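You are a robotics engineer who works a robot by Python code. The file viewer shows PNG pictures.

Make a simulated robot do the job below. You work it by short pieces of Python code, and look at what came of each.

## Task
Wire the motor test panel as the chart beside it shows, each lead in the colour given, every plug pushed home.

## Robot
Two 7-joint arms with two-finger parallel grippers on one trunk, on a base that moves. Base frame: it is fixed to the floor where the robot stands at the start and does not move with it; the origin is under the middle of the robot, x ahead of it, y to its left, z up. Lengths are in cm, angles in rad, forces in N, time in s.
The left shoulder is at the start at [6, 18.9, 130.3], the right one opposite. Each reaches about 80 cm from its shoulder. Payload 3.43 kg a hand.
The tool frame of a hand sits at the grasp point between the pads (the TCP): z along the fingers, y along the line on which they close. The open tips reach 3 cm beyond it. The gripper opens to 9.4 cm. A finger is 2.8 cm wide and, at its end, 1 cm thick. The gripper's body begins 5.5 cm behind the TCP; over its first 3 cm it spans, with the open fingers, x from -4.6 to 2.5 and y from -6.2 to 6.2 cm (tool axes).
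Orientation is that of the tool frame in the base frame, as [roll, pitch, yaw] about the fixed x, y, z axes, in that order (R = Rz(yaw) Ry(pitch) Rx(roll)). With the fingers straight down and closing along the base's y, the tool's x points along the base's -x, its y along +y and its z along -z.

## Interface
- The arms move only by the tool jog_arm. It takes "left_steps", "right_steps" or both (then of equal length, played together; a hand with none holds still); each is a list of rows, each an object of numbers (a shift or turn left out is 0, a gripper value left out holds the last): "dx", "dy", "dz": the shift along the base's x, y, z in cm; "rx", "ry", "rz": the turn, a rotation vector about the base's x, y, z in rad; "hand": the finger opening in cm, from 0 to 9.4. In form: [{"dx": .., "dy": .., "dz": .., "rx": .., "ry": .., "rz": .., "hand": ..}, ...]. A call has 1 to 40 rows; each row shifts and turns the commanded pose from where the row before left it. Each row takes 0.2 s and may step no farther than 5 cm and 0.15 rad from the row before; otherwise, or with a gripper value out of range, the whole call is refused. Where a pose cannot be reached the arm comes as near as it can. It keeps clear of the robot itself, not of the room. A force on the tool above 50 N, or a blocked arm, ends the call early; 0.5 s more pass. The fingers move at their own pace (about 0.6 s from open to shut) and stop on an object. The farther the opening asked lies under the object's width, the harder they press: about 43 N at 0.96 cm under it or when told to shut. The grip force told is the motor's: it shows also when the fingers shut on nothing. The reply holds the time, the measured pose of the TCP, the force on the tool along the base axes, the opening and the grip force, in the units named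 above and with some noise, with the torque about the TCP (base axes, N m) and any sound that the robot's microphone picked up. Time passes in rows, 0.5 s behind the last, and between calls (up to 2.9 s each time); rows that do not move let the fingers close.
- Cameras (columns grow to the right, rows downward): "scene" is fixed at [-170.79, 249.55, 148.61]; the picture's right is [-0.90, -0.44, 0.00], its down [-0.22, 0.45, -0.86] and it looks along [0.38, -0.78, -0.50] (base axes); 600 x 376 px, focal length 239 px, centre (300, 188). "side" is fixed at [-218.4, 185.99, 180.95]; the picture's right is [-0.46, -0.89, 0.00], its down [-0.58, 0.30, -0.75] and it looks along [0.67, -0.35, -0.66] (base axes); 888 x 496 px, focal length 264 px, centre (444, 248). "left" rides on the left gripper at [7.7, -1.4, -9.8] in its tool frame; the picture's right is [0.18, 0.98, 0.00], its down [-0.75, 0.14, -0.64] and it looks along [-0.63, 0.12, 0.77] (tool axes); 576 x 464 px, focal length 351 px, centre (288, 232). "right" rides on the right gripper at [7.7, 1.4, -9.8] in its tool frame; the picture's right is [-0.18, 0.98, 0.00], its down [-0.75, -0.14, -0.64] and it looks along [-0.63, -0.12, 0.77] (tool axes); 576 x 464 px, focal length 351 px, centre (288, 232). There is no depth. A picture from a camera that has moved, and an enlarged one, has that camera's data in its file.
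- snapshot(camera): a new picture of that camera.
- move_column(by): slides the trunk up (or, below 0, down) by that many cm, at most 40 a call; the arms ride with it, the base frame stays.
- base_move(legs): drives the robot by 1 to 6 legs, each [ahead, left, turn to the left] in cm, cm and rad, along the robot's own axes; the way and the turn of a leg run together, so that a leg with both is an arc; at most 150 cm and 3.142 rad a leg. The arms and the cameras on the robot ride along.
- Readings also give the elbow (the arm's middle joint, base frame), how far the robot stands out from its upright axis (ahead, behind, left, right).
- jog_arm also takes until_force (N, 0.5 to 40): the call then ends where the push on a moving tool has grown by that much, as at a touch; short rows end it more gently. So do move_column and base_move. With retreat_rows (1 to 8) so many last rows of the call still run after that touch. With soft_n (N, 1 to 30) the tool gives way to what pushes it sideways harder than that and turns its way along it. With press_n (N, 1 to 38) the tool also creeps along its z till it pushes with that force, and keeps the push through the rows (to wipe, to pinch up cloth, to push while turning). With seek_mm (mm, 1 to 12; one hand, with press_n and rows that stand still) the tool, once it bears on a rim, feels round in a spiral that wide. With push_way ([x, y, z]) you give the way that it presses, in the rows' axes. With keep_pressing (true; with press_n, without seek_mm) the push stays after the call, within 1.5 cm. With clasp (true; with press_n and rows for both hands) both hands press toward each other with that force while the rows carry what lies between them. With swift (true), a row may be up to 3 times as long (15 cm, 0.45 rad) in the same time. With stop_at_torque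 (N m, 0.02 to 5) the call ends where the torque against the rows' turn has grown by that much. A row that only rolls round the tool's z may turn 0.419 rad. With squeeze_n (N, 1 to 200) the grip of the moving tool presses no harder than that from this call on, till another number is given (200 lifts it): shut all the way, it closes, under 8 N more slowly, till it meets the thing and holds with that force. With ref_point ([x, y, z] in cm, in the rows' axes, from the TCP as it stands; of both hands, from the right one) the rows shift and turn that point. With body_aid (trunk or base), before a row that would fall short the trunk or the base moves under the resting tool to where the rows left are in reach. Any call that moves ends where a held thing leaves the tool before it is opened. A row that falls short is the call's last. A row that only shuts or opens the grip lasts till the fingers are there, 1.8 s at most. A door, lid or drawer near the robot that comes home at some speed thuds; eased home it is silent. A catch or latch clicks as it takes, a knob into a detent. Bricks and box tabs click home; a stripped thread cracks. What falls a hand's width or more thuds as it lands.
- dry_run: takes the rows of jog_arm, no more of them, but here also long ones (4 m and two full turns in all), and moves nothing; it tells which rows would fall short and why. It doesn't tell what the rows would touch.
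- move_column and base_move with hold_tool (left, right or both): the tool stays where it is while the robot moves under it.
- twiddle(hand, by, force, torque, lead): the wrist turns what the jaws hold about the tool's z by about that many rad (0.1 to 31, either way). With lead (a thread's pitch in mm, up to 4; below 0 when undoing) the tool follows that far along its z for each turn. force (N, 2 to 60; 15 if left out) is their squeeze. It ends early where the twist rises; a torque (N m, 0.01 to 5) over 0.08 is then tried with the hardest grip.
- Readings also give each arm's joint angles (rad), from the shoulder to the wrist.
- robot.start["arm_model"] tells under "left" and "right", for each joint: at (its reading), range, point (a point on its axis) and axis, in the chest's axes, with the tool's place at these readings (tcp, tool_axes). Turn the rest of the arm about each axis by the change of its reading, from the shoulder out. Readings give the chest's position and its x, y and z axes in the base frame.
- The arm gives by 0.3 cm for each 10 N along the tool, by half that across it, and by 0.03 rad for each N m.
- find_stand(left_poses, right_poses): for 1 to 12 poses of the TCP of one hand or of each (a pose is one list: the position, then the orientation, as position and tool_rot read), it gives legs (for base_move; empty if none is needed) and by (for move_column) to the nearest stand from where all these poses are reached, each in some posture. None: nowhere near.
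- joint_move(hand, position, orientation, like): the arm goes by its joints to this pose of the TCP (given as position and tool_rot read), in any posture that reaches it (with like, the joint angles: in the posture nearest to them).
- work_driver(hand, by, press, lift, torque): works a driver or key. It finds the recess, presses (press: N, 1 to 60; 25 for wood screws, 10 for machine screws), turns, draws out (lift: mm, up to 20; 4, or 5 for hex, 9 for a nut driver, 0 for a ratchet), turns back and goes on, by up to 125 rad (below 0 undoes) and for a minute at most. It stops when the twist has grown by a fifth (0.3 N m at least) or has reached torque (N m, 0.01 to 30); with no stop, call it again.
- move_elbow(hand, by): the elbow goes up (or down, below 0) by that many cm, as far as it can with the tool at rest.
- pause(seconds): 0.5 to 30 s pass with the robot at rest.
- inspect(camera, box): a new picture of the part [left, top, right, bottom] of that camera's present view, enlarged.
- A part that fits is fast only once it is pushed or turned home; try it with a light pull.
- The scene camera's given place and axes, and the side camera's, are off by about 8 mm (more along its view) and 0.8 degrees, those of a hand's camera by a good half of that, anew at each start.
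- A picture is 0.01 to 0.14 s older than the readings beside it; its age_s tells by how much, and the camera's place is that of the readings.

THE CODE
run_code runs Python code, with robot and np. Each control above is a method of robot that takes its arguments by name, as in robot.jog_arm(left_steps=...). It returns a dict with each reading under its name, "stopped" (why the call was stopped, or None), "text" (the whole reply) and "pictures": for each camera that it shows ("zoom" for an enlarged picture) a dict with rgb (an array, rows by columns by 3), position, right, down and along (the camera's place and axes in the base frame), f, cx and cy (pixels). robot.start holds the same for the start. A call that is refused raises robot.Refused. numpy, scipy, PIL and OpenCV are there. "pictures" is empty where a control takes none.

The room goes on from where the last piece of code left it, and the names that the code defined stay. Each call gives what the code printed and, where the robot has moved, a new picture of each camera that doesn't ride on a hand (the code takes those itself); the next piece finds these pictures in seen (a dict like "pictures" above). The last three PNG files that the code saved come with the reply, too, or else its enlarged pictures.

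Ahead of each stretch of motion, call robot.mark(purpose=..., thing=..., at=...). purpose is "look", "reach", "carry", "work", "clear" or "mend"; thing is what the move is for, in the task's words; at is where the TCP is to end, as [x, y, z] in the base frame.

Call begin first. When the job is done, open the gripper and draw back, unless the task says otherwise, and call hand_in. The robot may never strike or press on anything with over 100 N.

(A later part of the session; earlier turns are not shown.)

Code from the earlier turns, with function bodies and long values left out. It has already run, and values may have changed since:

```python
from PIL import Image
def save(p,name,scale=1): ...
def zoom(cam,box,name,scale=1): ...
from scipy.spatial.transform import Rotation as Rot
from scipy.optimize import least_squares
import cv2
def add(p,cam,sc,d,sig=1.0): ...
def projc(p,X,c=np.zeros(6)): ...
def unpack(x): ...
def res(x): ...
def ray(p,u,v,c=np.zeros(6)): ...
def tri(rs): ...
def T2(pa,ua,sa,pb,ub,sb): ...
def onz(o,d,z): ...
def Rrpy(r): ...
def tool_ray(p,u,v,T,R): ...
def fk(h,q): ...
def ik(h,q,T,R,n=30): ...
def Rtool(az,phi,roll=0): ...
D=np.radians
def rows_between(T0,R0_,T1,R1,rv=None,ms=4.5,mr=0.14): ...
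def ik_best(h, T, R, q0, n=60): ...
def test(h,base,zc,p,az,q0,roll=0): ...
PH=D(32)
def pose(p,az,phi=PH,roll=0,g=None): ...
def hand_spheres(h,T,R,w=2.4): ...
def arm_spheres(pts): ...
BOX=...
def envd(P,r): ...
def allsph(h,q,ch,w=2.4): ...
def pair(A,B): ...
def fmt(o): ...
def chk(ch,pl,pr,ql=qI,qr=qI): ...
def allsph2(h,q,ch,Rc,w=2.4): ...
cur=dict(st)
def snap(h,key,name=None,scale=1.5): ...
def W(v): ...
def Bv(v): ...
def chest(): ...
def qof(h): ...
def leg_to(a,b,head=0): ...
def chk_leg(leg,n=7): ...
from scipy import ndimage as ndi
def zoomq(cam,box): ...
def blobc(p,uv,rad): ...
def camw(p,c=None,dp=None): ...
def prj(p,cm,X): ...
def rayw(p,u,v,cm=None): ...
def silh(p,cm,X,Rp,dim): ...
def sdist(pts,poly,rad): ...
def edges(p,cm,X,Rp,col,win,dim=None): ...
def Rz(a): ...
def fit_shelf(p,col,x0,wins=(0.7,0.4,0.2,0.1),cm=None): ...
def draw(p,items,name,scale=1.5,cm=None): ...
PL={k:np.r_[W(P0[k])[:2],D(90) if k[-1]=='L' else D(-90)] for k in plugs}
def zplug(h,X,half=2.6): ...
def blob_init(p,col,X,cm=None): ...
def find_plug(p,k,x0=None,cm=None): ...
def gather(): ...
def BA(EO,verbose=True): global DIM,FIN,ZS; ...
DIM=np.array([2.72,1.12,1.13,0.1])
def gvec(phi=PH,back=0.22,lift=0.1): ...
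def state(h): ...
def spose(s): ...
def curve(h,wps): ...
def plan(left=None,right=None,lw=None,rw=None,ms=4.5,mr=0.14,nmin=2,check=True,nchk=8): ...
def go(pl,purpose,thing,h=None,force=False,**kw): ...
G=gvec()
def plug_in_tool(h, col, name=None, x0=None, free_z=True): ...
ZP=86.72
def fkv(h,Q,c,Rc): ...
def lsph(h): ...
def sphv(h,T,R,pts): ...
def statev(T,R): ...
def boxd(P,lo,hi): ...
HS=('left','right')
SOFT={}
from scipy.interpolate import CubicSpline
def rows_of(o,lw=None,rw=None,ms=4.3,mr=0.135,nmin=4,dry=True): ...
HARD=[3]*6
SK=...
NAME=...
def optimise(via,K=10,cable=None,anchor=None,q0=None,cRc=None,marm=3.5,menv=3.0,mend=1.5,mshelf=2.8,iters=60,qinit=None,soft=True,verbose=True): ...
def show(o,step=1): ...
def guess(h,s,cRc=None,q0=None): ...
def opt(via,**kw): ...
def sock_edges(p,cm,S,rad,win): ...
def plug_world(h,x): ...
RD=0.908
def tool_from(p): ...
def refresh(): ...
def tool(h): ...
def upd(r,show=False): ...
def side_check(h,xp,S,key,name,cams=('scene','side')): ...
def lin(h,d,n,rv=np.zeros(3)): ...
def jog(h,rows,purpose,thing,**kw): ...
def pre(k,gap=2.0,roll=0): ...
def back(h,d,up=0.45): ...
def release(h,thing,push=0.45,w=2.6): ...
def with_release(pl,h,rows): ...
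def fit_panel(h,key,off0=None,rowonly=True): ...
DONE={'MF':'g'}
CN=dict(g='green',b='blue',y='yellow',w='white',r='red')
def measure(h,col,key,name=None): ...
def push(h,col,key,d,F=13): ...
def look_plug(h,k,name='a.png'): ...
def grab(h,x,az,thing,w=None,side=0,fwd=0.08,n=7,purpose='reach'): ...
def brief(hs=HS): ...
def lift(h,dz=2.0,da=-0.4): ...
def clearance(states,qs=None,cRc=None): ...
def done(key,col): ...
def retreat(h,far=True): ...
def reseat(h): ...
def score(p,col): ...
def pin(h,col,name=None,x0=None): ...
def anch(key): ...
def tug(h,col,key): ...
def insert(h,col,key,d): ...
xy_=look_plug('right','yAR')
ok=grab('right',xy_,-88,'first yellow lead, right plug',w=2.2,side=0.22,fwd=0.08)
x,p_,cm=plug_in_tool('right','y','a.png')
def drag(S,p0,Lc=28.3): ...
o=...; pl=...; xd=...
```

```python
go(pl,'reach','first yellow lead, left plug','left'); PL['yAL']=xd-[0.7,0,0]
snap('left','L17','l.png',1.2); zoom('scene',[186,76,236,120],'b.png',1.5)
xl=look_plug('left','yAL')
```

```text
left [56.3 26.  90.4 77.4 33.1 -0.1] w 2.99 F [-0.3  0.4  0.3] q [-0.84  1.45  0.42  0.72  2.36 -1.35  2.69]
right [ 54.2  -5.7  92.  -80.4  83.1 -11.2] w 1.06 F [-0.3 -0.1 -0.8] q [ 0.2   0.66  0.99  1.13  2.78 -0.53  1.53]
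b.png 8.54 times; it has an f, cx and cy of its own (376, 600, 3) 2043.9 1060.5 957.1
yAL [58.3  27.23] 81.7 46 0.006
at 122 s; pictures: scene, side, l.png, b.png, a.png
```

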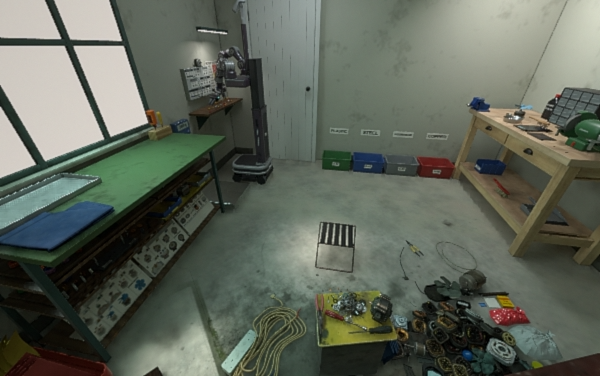

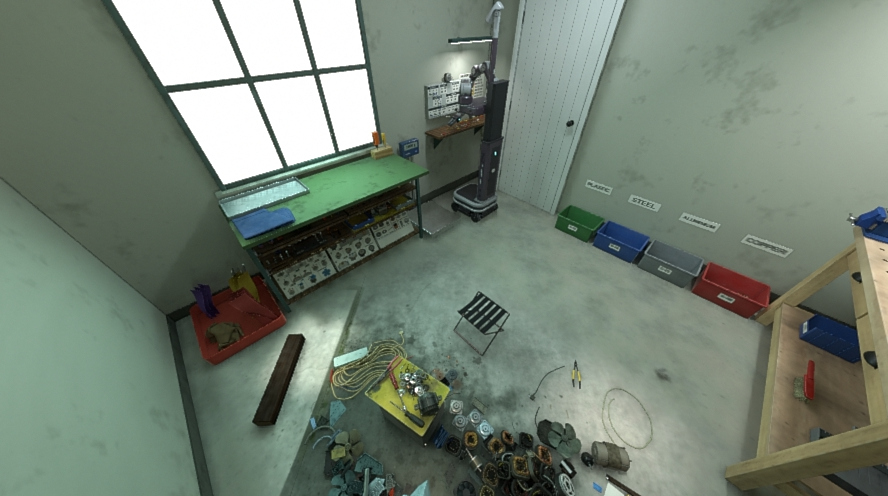

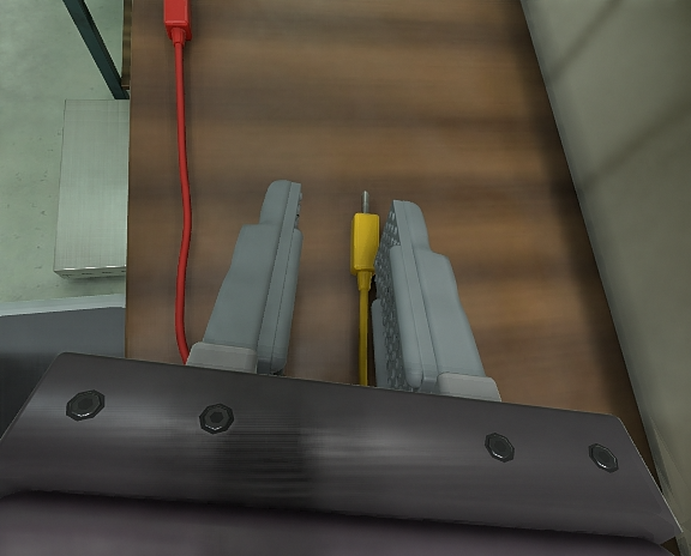

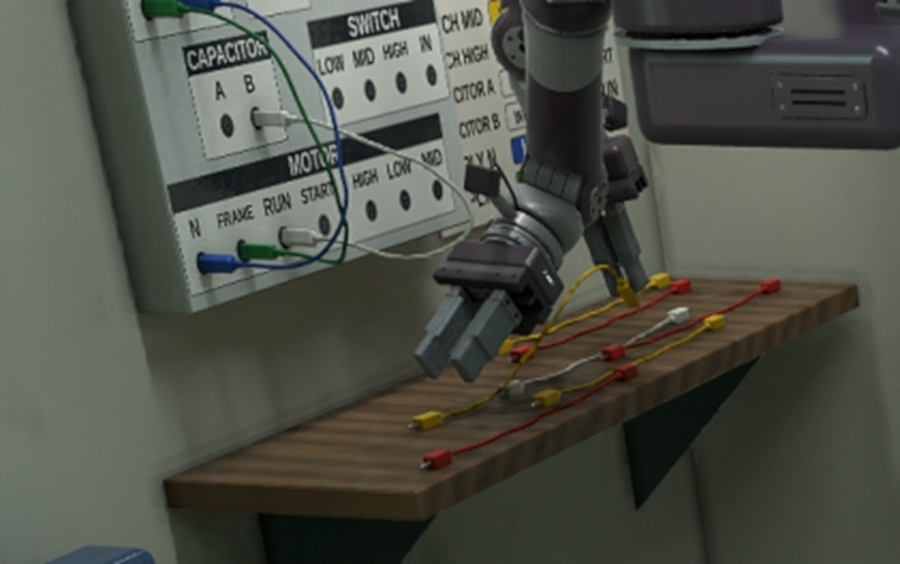

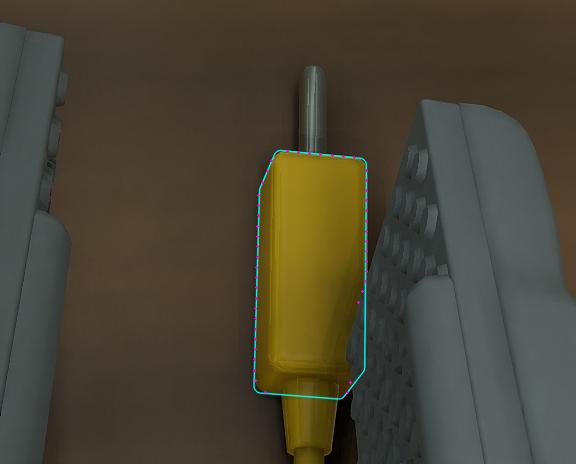

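```python
ok=grab('left',xl,78,'first yellow lead, left plug',side=0.0,fwd=0.0,n=8); print(ok)
x,p_,cm=plug_in_tool('left','y','a.png'); print('fw,left,up',x[:3],'deg',np.degrees(x[3:]))
if ok:
    o=opt({'right':[(13,pre('ML',4,-15),[.05,.2,.2,.05,.05,0.0]),(14,pre('ML',1.5,-15),[3,3,3,3,3,.03])],'left':[lift('left',2,-0.5),(14,[58,27,117,0,35,15],[.04,.03,.05,.03,.03,.01])]},K=14,cable=28.3)
    show(o); pl=rows_of(o)
```

```text
every row is in reach
  >> stopped in row 8 (left hand): the force on the tool changed by as much as was asked; the commanded pose now lies on the row's line, as far along as the tool got
left [58.1 27.3 86.5 77.6 32.  -0.2] w 2.99 F [-0.5  0.3  0.4] q [-0.79  1.68  0.28  0.56  2.33 -1.4   2.63]
right [ 54.2  -5.7  92.  -80.4  83.1 -11.2] w 1.06 F [-0.5 -0.3 -0.3] q [ 0.2   0.65  0.99  1.14  2.78 -0.54  1.53]
touch z 86.53 -> [58.16 27.27 86.64 77.49 32.04  0.03] w 1.06 grip 43.0
True
fw,left,up [ 0.03 -0.04 -0.05] deg [-0.99  0.8  -1.17]
costs [np.float64(2.83), np.float64(1.26), np.float64(1.43)] {'l-shelf': (2.0, 1), 'l-white1': (0.6, 11), 'r-panel': (1.6, 14), 'arms': (3.5, 11)} cable 26.8..21.5
   right end [ 61.6  11.2 102.6  -0.   32.  -14. ] q [-0.44  0.2   1.41  1.49  0.62 -0.99  2.82]
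   left end [ 57.7  27.4 116.   -4.1  29.8  17.8] q [-0.78  0.11  0.78  2.09  0.96 -0.98  2.64]
[[ 58  27  89  73  31   0  55  -5  93 -74  80 -10  27   4]
 [ 58  27  91  66  29   1  56  -4  94 -67  76 -10  26   3]
 [ 58  26  93  58  28   3  56  -4  95 -61  73 -10  24   4]
 [ 58  26  96  50  27   5  57  -3  96 -55  70  -9  23   5]
 [ 58  26  99  41  26   7  57  -2  96 -48  67  -9  22   5]
 [ 58  25 101  33  26   9  58  -1  97 -42  64  -9  21   4]
 [ 58  25 104  26  26  11  58   0  98 -35  61  -9  21   3]
 [ 58  25 106  18  26  13  59   2  99 -28  59  -8  21   4]
 [ 58  25 109  12  27  14  59   3 100 -21  57  -7  21   4]
 [ 58  25 111   6  28  15  59   5 101 -14  54  -7  21   3]
 [ 58  26 113   2  28  16  60   7 102  -9  49  -8  21   3]
 [ 58  27 114  -1  29  17  60   9 102  -5  44  -9  21   4]
 [ 58  27 115  -3  29  17  61  10 103  -2  38 -12  21   3]
 [ 58  27 116  -4  30  18  62  11 103   0  32 -14  22   3]]
n 17 every row is in reach
at 126 s; pictures: scene, side, a.png
```

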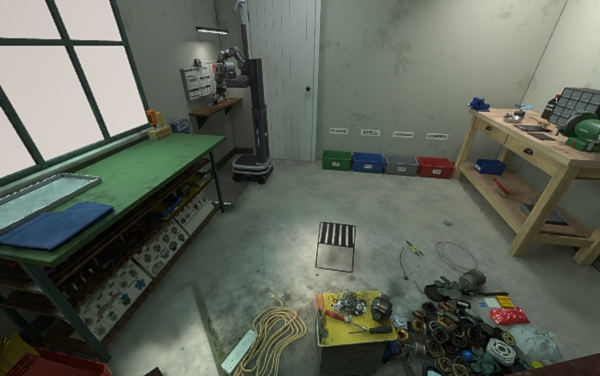

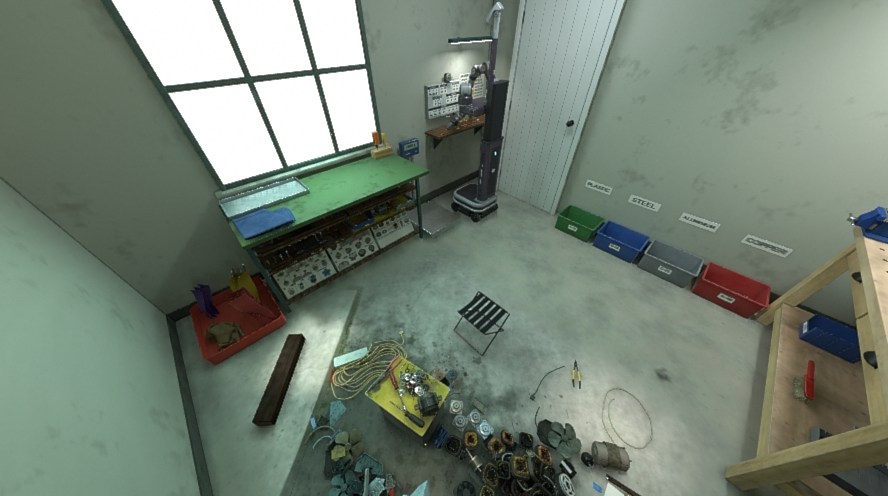

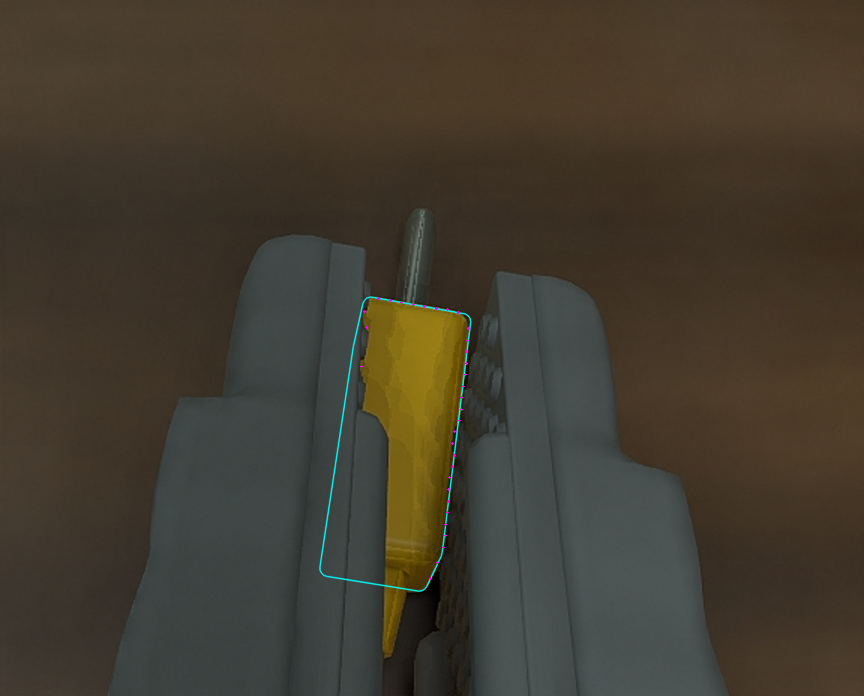

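```python
go(pl,'carry','first yellow lead to MOTOR LOW','right')
snap('right','R18','r.png',1.0); S,tip,xp,d=measure('right','y','ML','a.png')
```

```text
left [ 58.   27.4 116.   -4.   29.7  17.7] w 1.07 F [-0.3 -0.8  0.4] q [-0.78  0.04  0.9   2.    0.98 -0.95  2.59]
right [ 61.3  11.5 102.8  -0.3  32.1 -13.9] w 1.06 F [-0.6  0.2 -0.3] q [-0.44  0.02  1.66  1.29  0.67 -0.9   2.73]
panel off [-0.32  0.46  0.31] sd [0.01 0.   0.01] rot [-0.14 -0.08 -0.1 ] [('MH', 40, 0.005), ('ML', 40, 0.004), ('MM', 40, 0.004)]
pin shift from body fit: lat 0.04 ax 0.01 contrast 6.64 3.73
in hand [ 0.03 -0.01 -0.05] [-1.18  0.59  0.76] socket-tip [ 1.88 -0.2  -0.21]
at 130 s; pictures: scene, side, r.png, a.png
```

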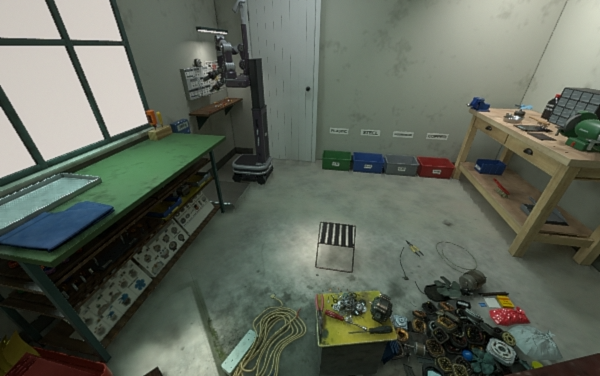

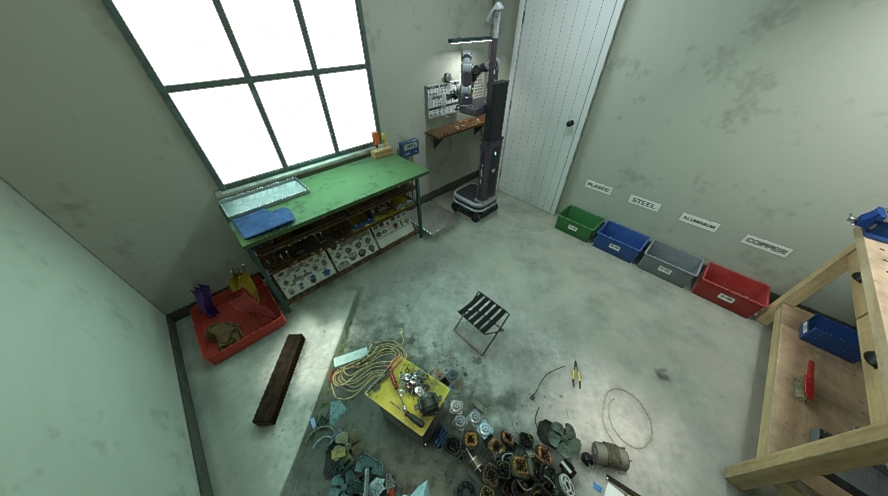

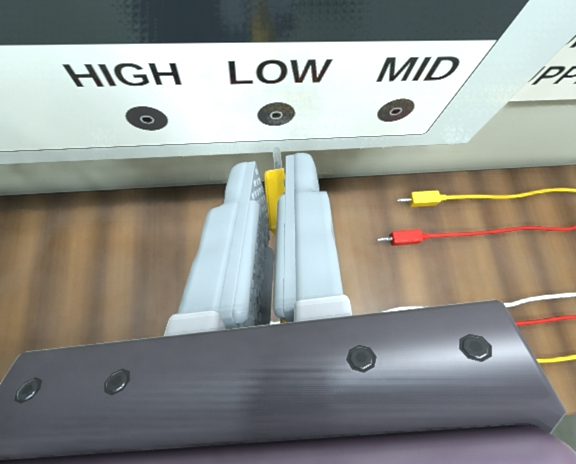

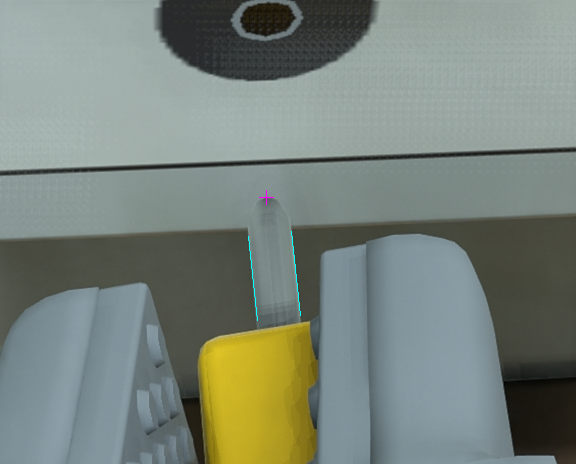

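```python
ok=insert('right','y','ML',d)
if ok:
    o=opt({'right':retreat('right',False)+[(3,[55.5,10,106.5,0,38,-14],[.2,.2,.3,.01,.01,.01]),(12,[54,-4,98,-55,35,-5],[.05,.05,.05,.02,.02,.01])],
       'left':[(3,state('left'),[.1,.1,.1,.02,.02,.02]),(11,pre('WL',3.5,5),[.1,.2,.2,.05,.05,0]),(12,pre('WL',1.5,5),[3,3,3,3,3,.03])]},K=12,cable=24,anchor=('left',anch('ML')))
    show(o); pl=rows_of(o,ms=3.5)
```

```text
>> heard: snap
  >> stopped in row 18 (right hand): the force on the tool changed by as much as was asked; the commanded pose now lies on the row's line, as far along as the tool got
right [ 64.64  11.27 102.66  -0.04  32.3  -14.17] w 1.06 F [-6.3  0.9  1.8] M [-0.03  0.03  0.  ]
went in 1.42 snap True
right [ 64.46  11.14 102.63  -0.2   31.66 -14.09] w 1.06 F [ 7.2 -3.3  1.9] M [-0.05 -0.19 -0.09]
held False
at 137 s; pictures: scene, side
```

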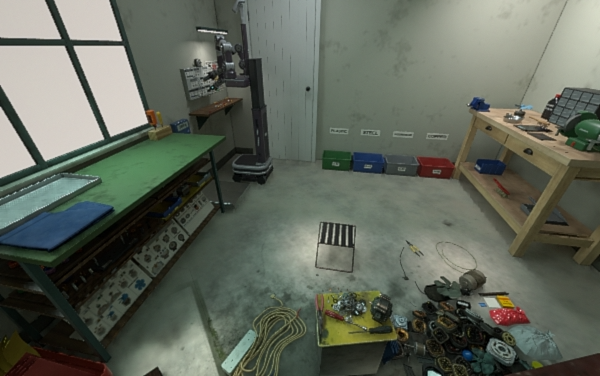

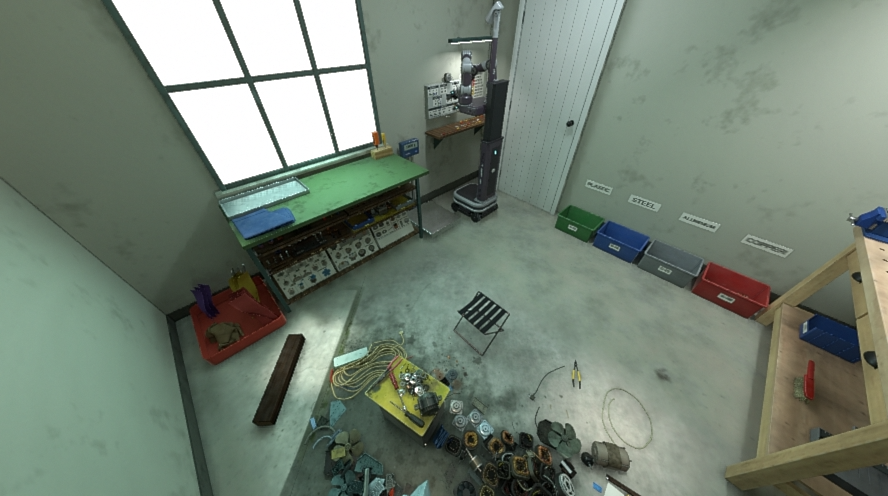

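```python
def tug(h,col,key):
    F=max(0,-W(cur[h+'_ft_force'])[0]); n=int(np.ceil((F/20+0.5)/0.09))
    r=jog(h,lin(h,[-0.09*n,0,0],n),'work','light pull on the %s plug in %s'%(CN[col],NAME[key]),until_force=2.5)
    held=bool(r['stopped']) or W(cur[h+'_ft_force'])[0]>2; print('held',held); return held
done('ML','y')
zoom('right',[235,110,335,191],'b.png',0.8)
o=opt({'right':retreat('right',False)+[(3,[55.5,10,106.5,0,38,-14],[.2,.2,.3,.01,.01,.01]),(12,[54,-4,98,-55,35,-5],[.05,.05,.05,.02,.02,.01])],
       'left':[(3,state('left'),[.1,.1,.1,.02,.02,.02]),(11,pre('WL',3.5,5),[.1,.2,.2,.05,.05,0]),(12,pre('WL',1.5,5),[3,3,3,3,3,.03])]},K=12,cable=24,anchor=('left',anch('ML')))
show(o); pl=rows_of(o,ms=3.5)
```

```text
b.png 5.73 times; it has an f, cx and cy of its own (464, 576, 3) 2011.2 305.2 698.9
costs [np.float64(0.74), np.float64(0.74), np.float64(0.74)] {'l-panel': (1.6, 12), 'l-white1': (2.7, 5), 'r-panel': (1.0, 1), 'r-pML': (0.7, 1), 'r-chest': (2.6, 5), 'arms': (3.5, 11)} cable 22.1..12.8
   right end [ 54.   -2.5 100.1 -22.4  43.  -13.8] q [-0.15  0.03  1.55  1.57  0.77 -0.85  2.82]
   left end [ 61.6  19.2 112.3  -0.   32.    0.2] q [-0.82  0.24  0.92  1.66  1.02 -0.81  2.81]
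[[ 58  27 116  -5  30  16  62  11 104   0  30 -14  22   4]
 [ 58  27 116  -5  30  14  59  12 105   0  31 -14  22   3]
 [ 58  27 116  -5  31  13  56  10 106  -1  32 -15  22   4]
 [ 58  26 115  -5  31  11  55   9 106  -3  33 -15  21   4]
 [ 58  25 115  -5  31  10  54   7 106  -4  35 -16  20   4]
 [ 59  24 114  -5  31   8  54   6 105  -7  36 -16  19   4]
 [ 59  23 114  -4  31   7  54   5 104  -9  38 -15  18   4]
 [ 59  22 114  -4  32   5  54   3 104 -11  39 -15  16   4]
 [ 59  21 113  -3  32   4  54   2 103 -14  40 -15  15   4]
 [ 60  20 113  -3  32   2  54   0 102 -16  41 -14  14   4]
 [ 60  19 112  -2  32   1  54  -1 101 -19  42 -14  13   3]
 [ 62  19 112   0  32   0  54  -2 100 -22  43 -14  13   3]]
n 9 every row is in reach
at 137 s; pictures: scene, side, b.png
```

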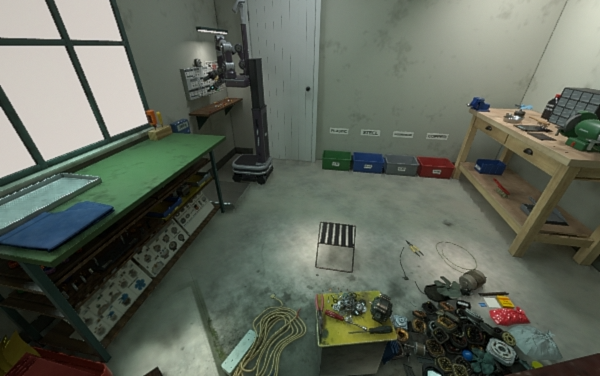

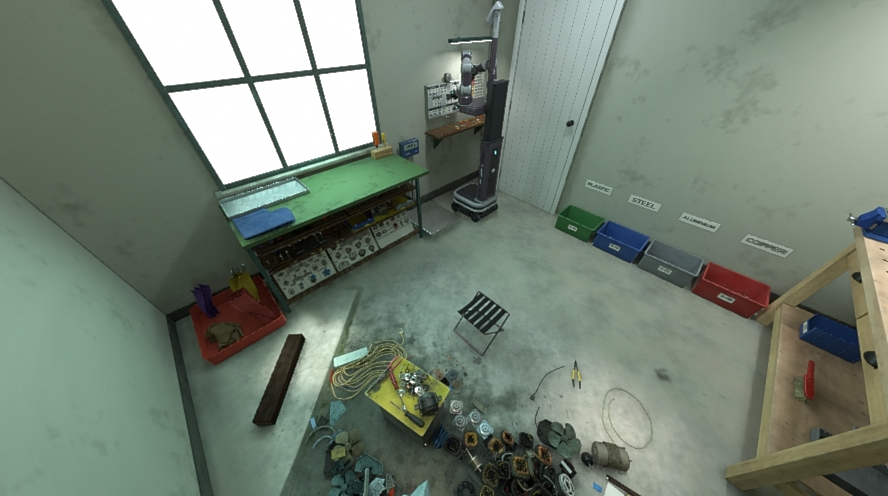

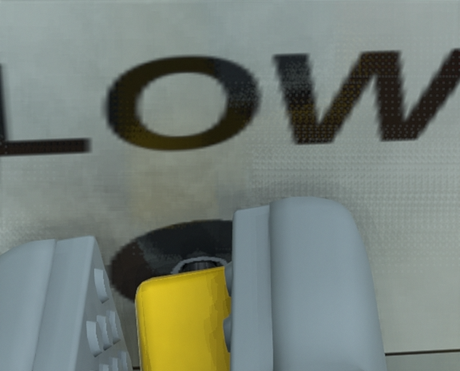

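```python
r=jog('right',lin('right',[1.8,0,0],10),'work','press the yellow plug home in MOTOR LOW',until_force=13)
zoom('right',[235,110,335,191],'b.png',0.8)
```

```text
>> stopped in row 8 (right hand): the force on the tool changed by as much as was asked; the commanded pose now lies on the row's line, as far along as the tool got
right [ 64.71  11.15 102.72  -0.18  32.21 -14.14] w 1.06 F [-2.1 -1.9  1.6] M [-0.09 -0.04 -0.06]
b.png 5.73 times; it has an f, cx and cy of its own (464, 576, 3) 2011.2 305.2 698.9
at 139 s; pictures: scene, side, b.png
```

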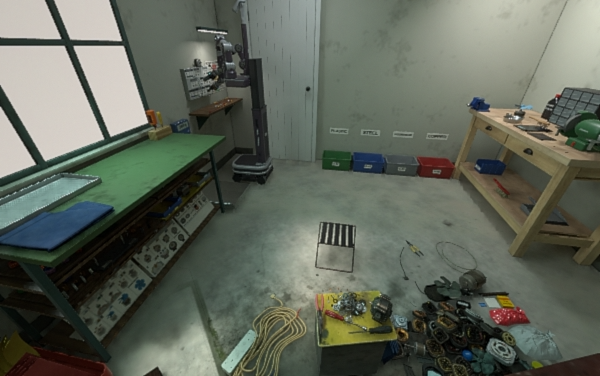

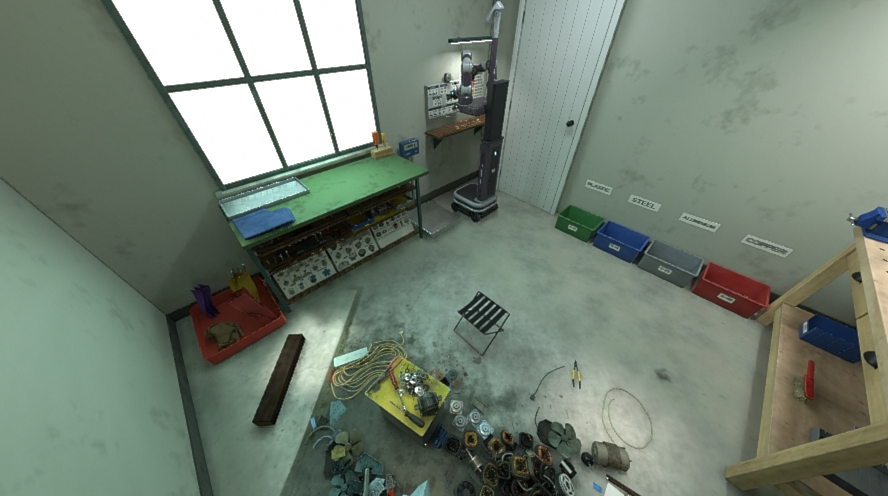

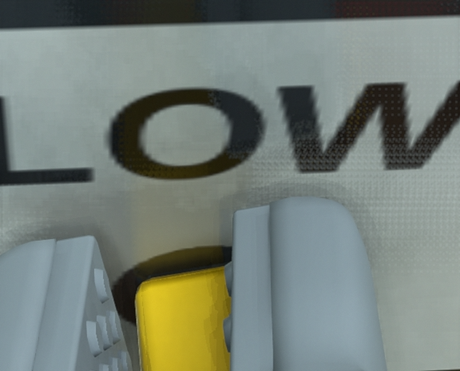

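```python
pa=zoomq('right',[235,110,335,191])
print(tug('right','y','ML'))
pb=zoomq('right',[235,110,335,191])
def shift(pa,pb,box=(0,60,576,235)):
    A=pa['rgb'].astype(np.float32).mean(2)[box[1]:box[3],box[0]:box[2]]; B=pb['rgb'].astype(np.float32).mean(2)[box[1]:box[3],box[0]:box[2]]
    return np.array(cv2.phaseCorrelate(ndi.gaussian_filter(A,2),ndi.gaussian_filter(B,2),cv2.createHanningWindow(A.shape[::-1],cv2.CV_32F))[0])
print(shift(pa,pb)/130)
Image.fromarray(np.hstack([pa['rgb'],pb['rgb']]).astype(np.uint8)).save('a.png')
```

```text
>> stopped in row 2 (right hand): the force on the tool changed by as much as was asked; the commanded pose now lies on the row's line, as far along as the tool got
right [ 64.71  11.14 102.72  -0.18  32.12 -14.1 ] w 1.06 F [-1.8 -1.8  2.1] M [-0.05 -0.07 -0.08]
held True
True
[-0. -0.]
at 140 s; pictures: scene, side, a.png
```

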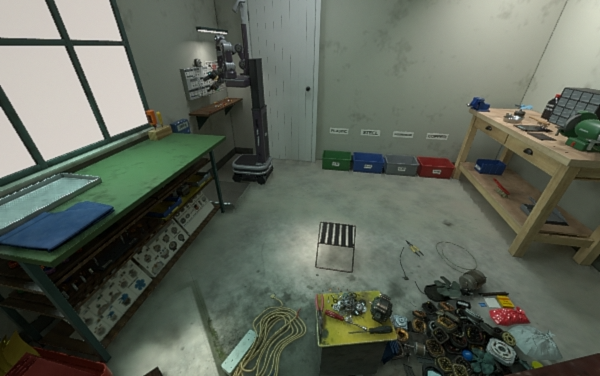

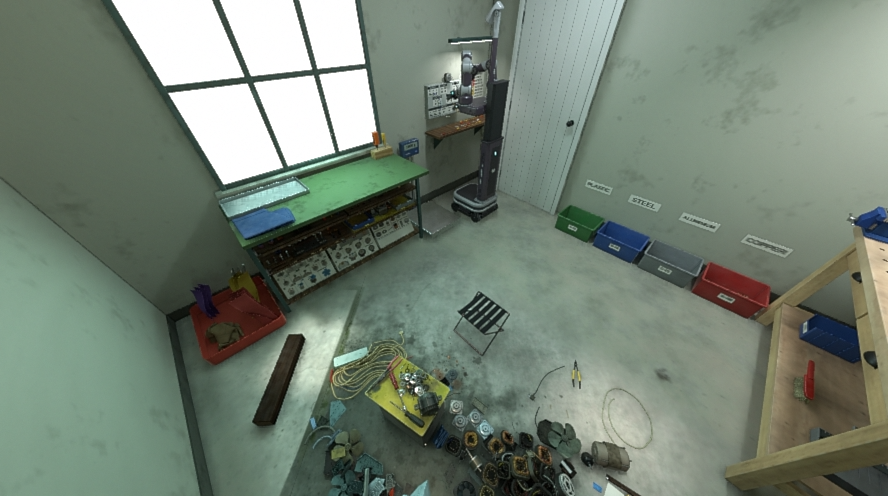

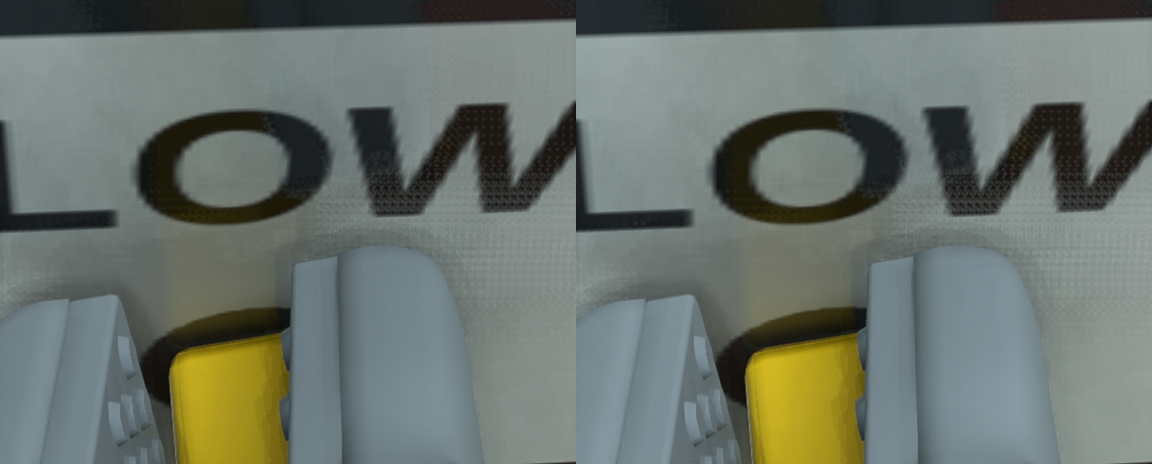

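```python
def tug(h,col,key):
    r=jog(h,lin(h,[-0.72,0,0],8),'work','light pull on the %s plug in %s'%(CN[col],NAME[key]),until_force=4.5)
    held=bool(r['stopped']) or W(cur[h+'_ft_force'])[0]>1.5; print('held',held); return held
o=opt({'right':retreat('right',False)+[(3,[55.5,10,106.5,0,38,-14],[.2,.2,.3,.01,.01,.01]),(12,[54,-4,98,-55,35,-5],[.05,.05,.05,.02,.02,.01])],
       'left':[(3,state('left'),[.1,.1,.1,.02,.02,.02]),(11,pre('WL',3.5,5),[.1,.2,.2,.05,.05,0]),(12,pre('WL',1.5,5),[3,3,3,3,3,.03])]},K=12,cable=24,anchor=('left',anch('ML')))
assert o['cost']<1.0
pl=with_release(rows_of(o,ms=3.5),'right',release('right','yellow plug in MOTOR LOW',0))
go(pl,'carry','yellow plug to SWITCH LOW','left')
snap('left','L19','l.png',1.2); S,tip,xp,d=measure('left','y','WL','a.png'); zoom('scene',[176,60,226,112],'b.png',1.5)
```

```text
costs [np.float64(0.82), np.float64(0.87), np.float64(0.82)] {'l-panel': (1.6, 12), 'r-panel': (0.8, 1), 'r-pML': (0.9, 1), 'arms': (3.5, 11)} cable 22.2..12.8
   right end [ 54.   -2.4 100.1 -23.   43.2 -13.4] q [-0.15  0.03  1.55  1.55  0.78 -0.84  2.82]
   left end [ 61.6  19.2 112.3  -0.   32.   -0. ] q [-0.82  0.23  0.94  1.64  1.02 -0.8   2.81]
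n 9 every row is in reach
left [ 61.6  19.  112.1  -0.2  32.    0. ] w 1.07 F [-0.  -0.5 -0.2] q [-0.82  0.23  0.94  1.64  1.01 -0.81  2.81]
right [ 54.   -2.4  99.9 -23.   42.9 -13.1] w 2.59 F [-0.3  0.5 -1.1] q [-0.15  0.13  1.47  1.59  0.74 -0.89  2.88]
panel off [-0.27  0.32  0.14] sd [0.01 0.01 0.02] rot [-0.1   0.1   0.05] [('WL', 40, 0.004), ('WM', 40, 0.004), ('WH', 40, 0.004)]
pin shift from body fit: lat 0.01 ax 0.02 contrast 4.74 3.01
in hand [ 0.01  0.04 -0.04] [0.4  1.21 0.22] socket-tip [ 1.72  0.06 -0.07]
b.png 7.23 times; it has an f, cx and cy of its own (376, 600, 3) 1729.5 1015.8 925.5
at 143 s; pictures: scene, side, l.png, a.png, b.png
```

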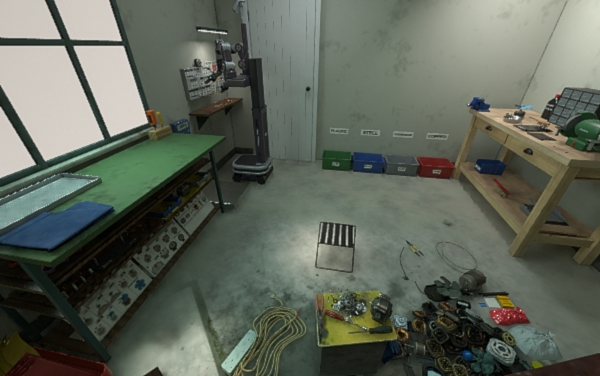

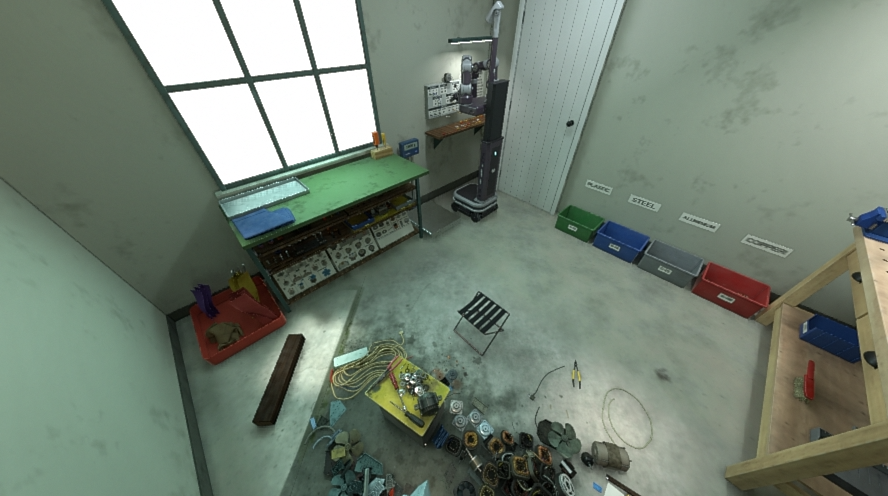

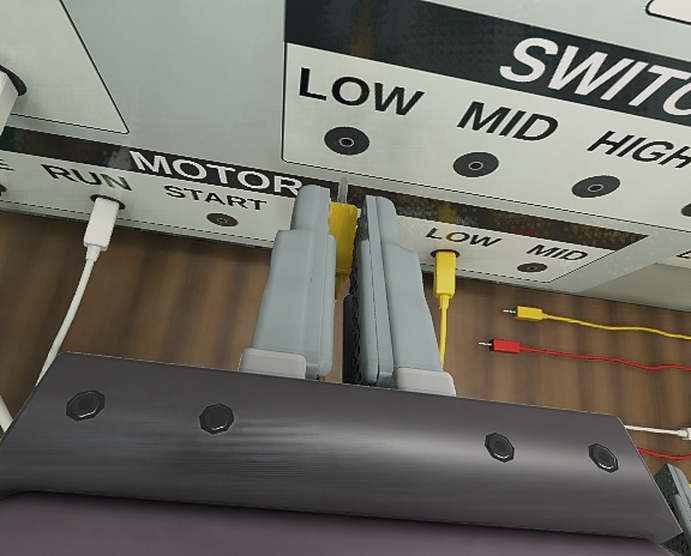

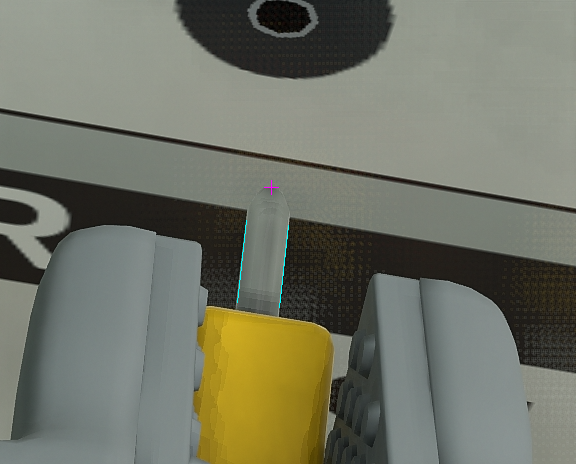

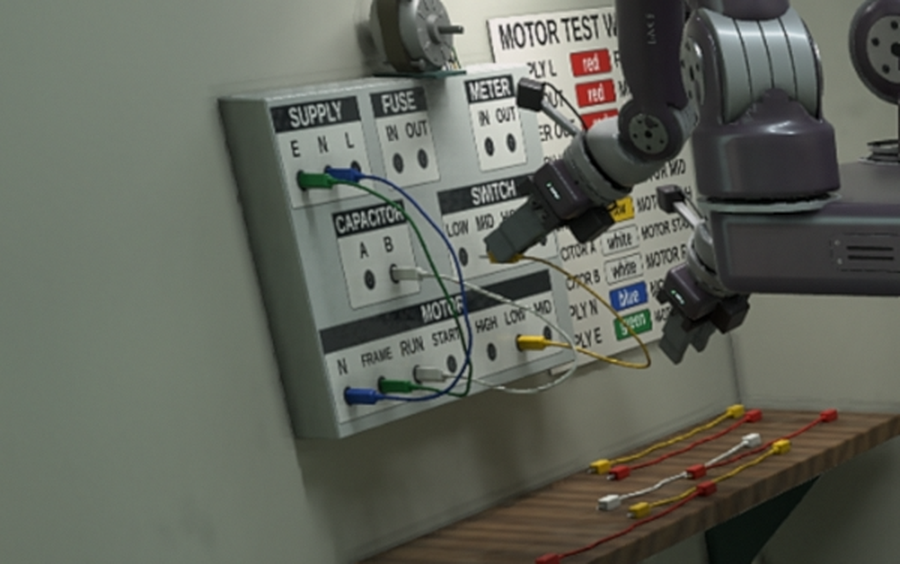

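```python
ROLL=dict(MF=3.7,SE=19.9,MN=-17.8,SN=18.1,MR=22.3,CB=8.3,ML=-14.1)
def gap_of(h,key,Sref,kref,im=None):
    full=robot.snapshot(camera=h)['pictures'][h]; full['hand']=h; cm=camw(full); S=Sref+SK[key]-SK[kref]
    uv,z=prj(full,cm,S-[1,0,0]); u,v=uv[0]; u=np.clip(u,48,528); v=np.clip(v,39,425); p=zoomq(h,[u-48,v-38.6,u+48,v+38.6]); col=DONE[key]
    for win in(0.3,0.2):
        pts=sock_edges(p,cm,S,RD,win); d=np.c_[(pts[:,0]-p['cx'])/p['f'],(pts[:,1]-p['cy'])/p['f'],np.ones(len(pts))]@cm[1].T; X=cm[0]+d*((S[0]-cm[0][0])/d[:,0])[:,None]
        s=least_squares(lambda y:np.r_[(np.linalg.norm(X[:,1:]-S[1:]-y,axis=1)-RD)/0.02,y/0.15],np.zeros(2),loss='cauchy'); S=S+np.r_[0,s.x]
    def un(y): Rp=Rot.from_rotvec([0,y[2],y[3]]).as_matrix()@Rot.from_euler('x',y[1]).as_matrix(); return S+[-y[0],y[4],y[5]]-Rp[:,0]*DIM[0]/2,Rp
    y0=np.array([0,D(ROLL.get(key,0)),0,0,0,0]); y=y0.copy(); sg=np.array([.5,.15,.02,.02,.03,.03])
    for w in(0.3,0.2,0.12):
        e,ppc=edges(p,cm,*un(y),col,w)
        if len(e)<10: return None
        def f(y): r=sdist(e,*silh(p,cm,*un(y),DIM))/ppc/0.02; return np.r_[np.sign(r)*np.sqrt(np.log1p(r*r)),(y-y0)/sg]
        y=least_squares(f,y).x
    print(key,'gap %.2f'%y[0],'roll %.0f'%np.degrees(y[1]),'tilt',np.degrees(y[2:4]),'disc pts',len(pts),'edge pts',len(e))
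    if im: draw(p,[(*un(y),e)],im,1.0,cm)
    return y[0]
gap_of('left','ML',S,'WL','a.png'); gap_of('left','MR',S,'WL','b.png')
ok=insert('left','y','WL',d); ROLL['WL']=0
zoom('left',[240,110,340,191],'c.png',0.8)
```

```text
ML gap 0.03 roll -12 tilt [ 0.24 -0.24] disc pts 27 edge pts 53
MR gap 0.06 roll 18 tilt [-0.22 -0.08] disc pts 27 edge pts 48
  >> heard: snap
  >> stopped in row 18 (left hand): the force on the tool changed by as much as was asked; the commanded pose now lies on the row's line, as far along as the tool got
left [ 64.8   19.19 112.21  -0.39  32.29   0.19] w 1.07 F [-5.3 -1.1  2. ] M [-0.02 -0.   -0.06]
went in 1.5 snap True
  >> stopped in row 6 (left hand): the force on the tool changed by as much as was asked; the commanded pose now lies on the row's line, as far along as the tool got
left [ 64.71  19.23 112.26  -0.25  31.58  -0.4 ] w 1.07 F [-0.4  0.4  3.2] M [-0.01 -0.11 -0.02]
held True
c.png 5.73 times; it has an f, cx and cy of its own (464, 576, 3) 2011.2 276.5 698.9
at 149 s; pictures: scene, side, a.png, b.png, c.png
```

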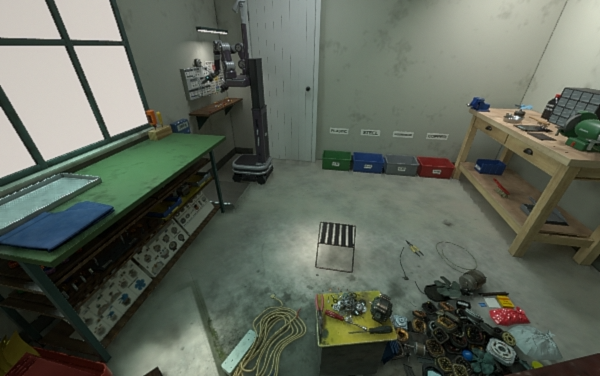

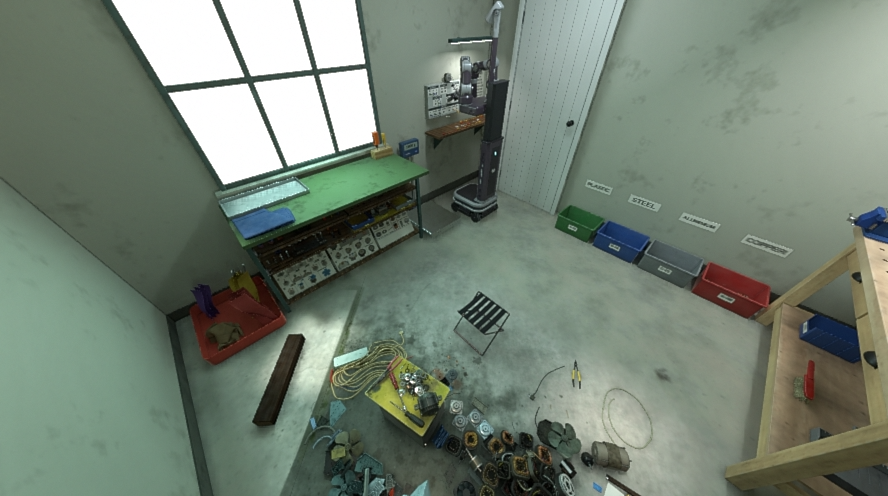

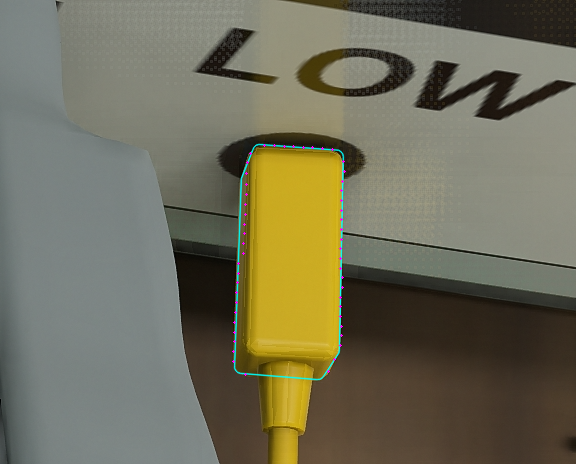

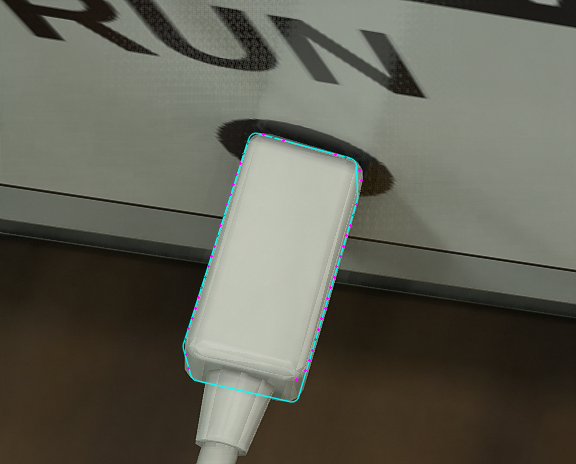

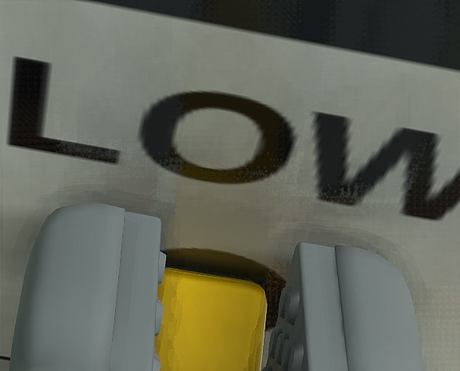

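```python
SOFT['yellow1']=([50,10.5,100.5],[66,19.7,112.5])
o=opt({'left':[(1,back('left',2.2),[.5,.6,.5,.2,.2,.2]),(2,back('left',5,0.6),[.3,.4,.2,.1,.05,.05]),(5,[55,22,118,15,33,3],[.15,.1,.15,.03,.02,.02])]},K=5)
assert o['cost']<1.5
pl=with_release(rows_of(o,ms=3.5),'left',release('left','yellow plug in SWITCH LOW',0.2))
go(pl,'clear','yellow plug in SWITCH LOW','left')
def chk_leg(leg,n=6):
    c,Rc=chest(); worst={}
    for f in np.linspace(0,1,n)[1:]:
        t=leg[2]*f+1e-9; d=np.array([[np.sin(t),np.cos(t)-1],[1-np.cos(t),np.sin(t)]])/t@np.array(leg[:2])*f
        c2=c+Rc@np.r_[d,0]; R2=Rz(t)@Rc
        for h in HS:
            P,r=sphv(h,*fkv(h,qof(h)[None],c2,R2))
            for k,v in {**BOX,**SOFT}.items(): worst[h[0]+'-'+k]=min(worst.get(h[0]+'-'+k,99),float((boxd(P[0],*v)-r).min()))
    w={k:round(v,1) for k,v in worst.items() if v<4}; print('leg',np.round(leg,2),w); return min(worst.values())
def drive(a,b,thing,purpose='reach',h='right',need=1.5):
    leg=leg_to(a,b); leg[2]=0.0 if abs(leg[2])<0.015 else leg[2]; m=chk_leg(leg); assert m>need
    robot.mark(purpose=purpose,thing=thing,at=[float(v) for v in Bv(tool(h)[0]+chest()[1]@np.r_[leg[:2],0])])
    r=upd(robot.base_move(legs=[leg])); print(r['stopped'],[l for l in r['text'].split('\n') if 'heard' in l or 'bump' in l],chest()[0]); brief()
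drive(14.5,5,'second white lead')
snap('right','R20','r.png',1.2); zs1=zoom('scene',[176,60,226,116],'b.png',2); zs2=zoom('side',[420,76,490,132],'c.png',1.5)
```

```text
costs [np.float64(0.35), np.float64(0.35), np.float64(0.35)] {'l-panel': (0.7, 1), 'l-pWL': (0.9, 1), 'l-yellow1': (1.2, 1), 'arms': (3.5, 2)} 
   left end [ 55.1  21.8 117.9   8.3  30.1  -0.7] q [-1.    0.02  0.87  1.89  1.36 -0.93  2.75]
n 5 every row is in reach
left [ 55.4  21.8 117.9   8.4  30.6  -0.6] w 2.58 F [-0.  -0.4  0.4] q [-0.99  0.01  0.89  1.87  1.36 -0.92  2.73]
right [ 54.   -2.3  99.9 -22.9  42.9 -13.1] w 2.59 F [ 0.2  0.2 -0.3] q [-0.15  0.13  1.47  1.59  0.74 -0.89  2.88]
leg [ -0.02 -18.43   0.  ] {}
None [] [ 14.6    4.58 131.49]
left [ 55.3   3.4 117.9   8.5  30.6  -0.4] w 2.58 F [-0.7  0.7 -0.3] q [-0.99  0.01  0.89  1.87  1.36 -0.92  2.73]
right [ 54.1 -20.9  99.9 -22.9  43.  -13.2] w 2.59 F [-0.3 -0.4  1.2] q [-0.15  0.13  1.47  1.59  0.74 -0.89  2.88]
b.png 6.71 times; it has an f, cx and cy of its own (376, 600, 3) 1606.0 964.7 859.4
c.png 8.86 times; it has an f, cx and cy of its own (496, 888, 3) 2339.4 346.6 1523.4
at 153 s; pictures: scene, side, r.png, b.png, c.png
```

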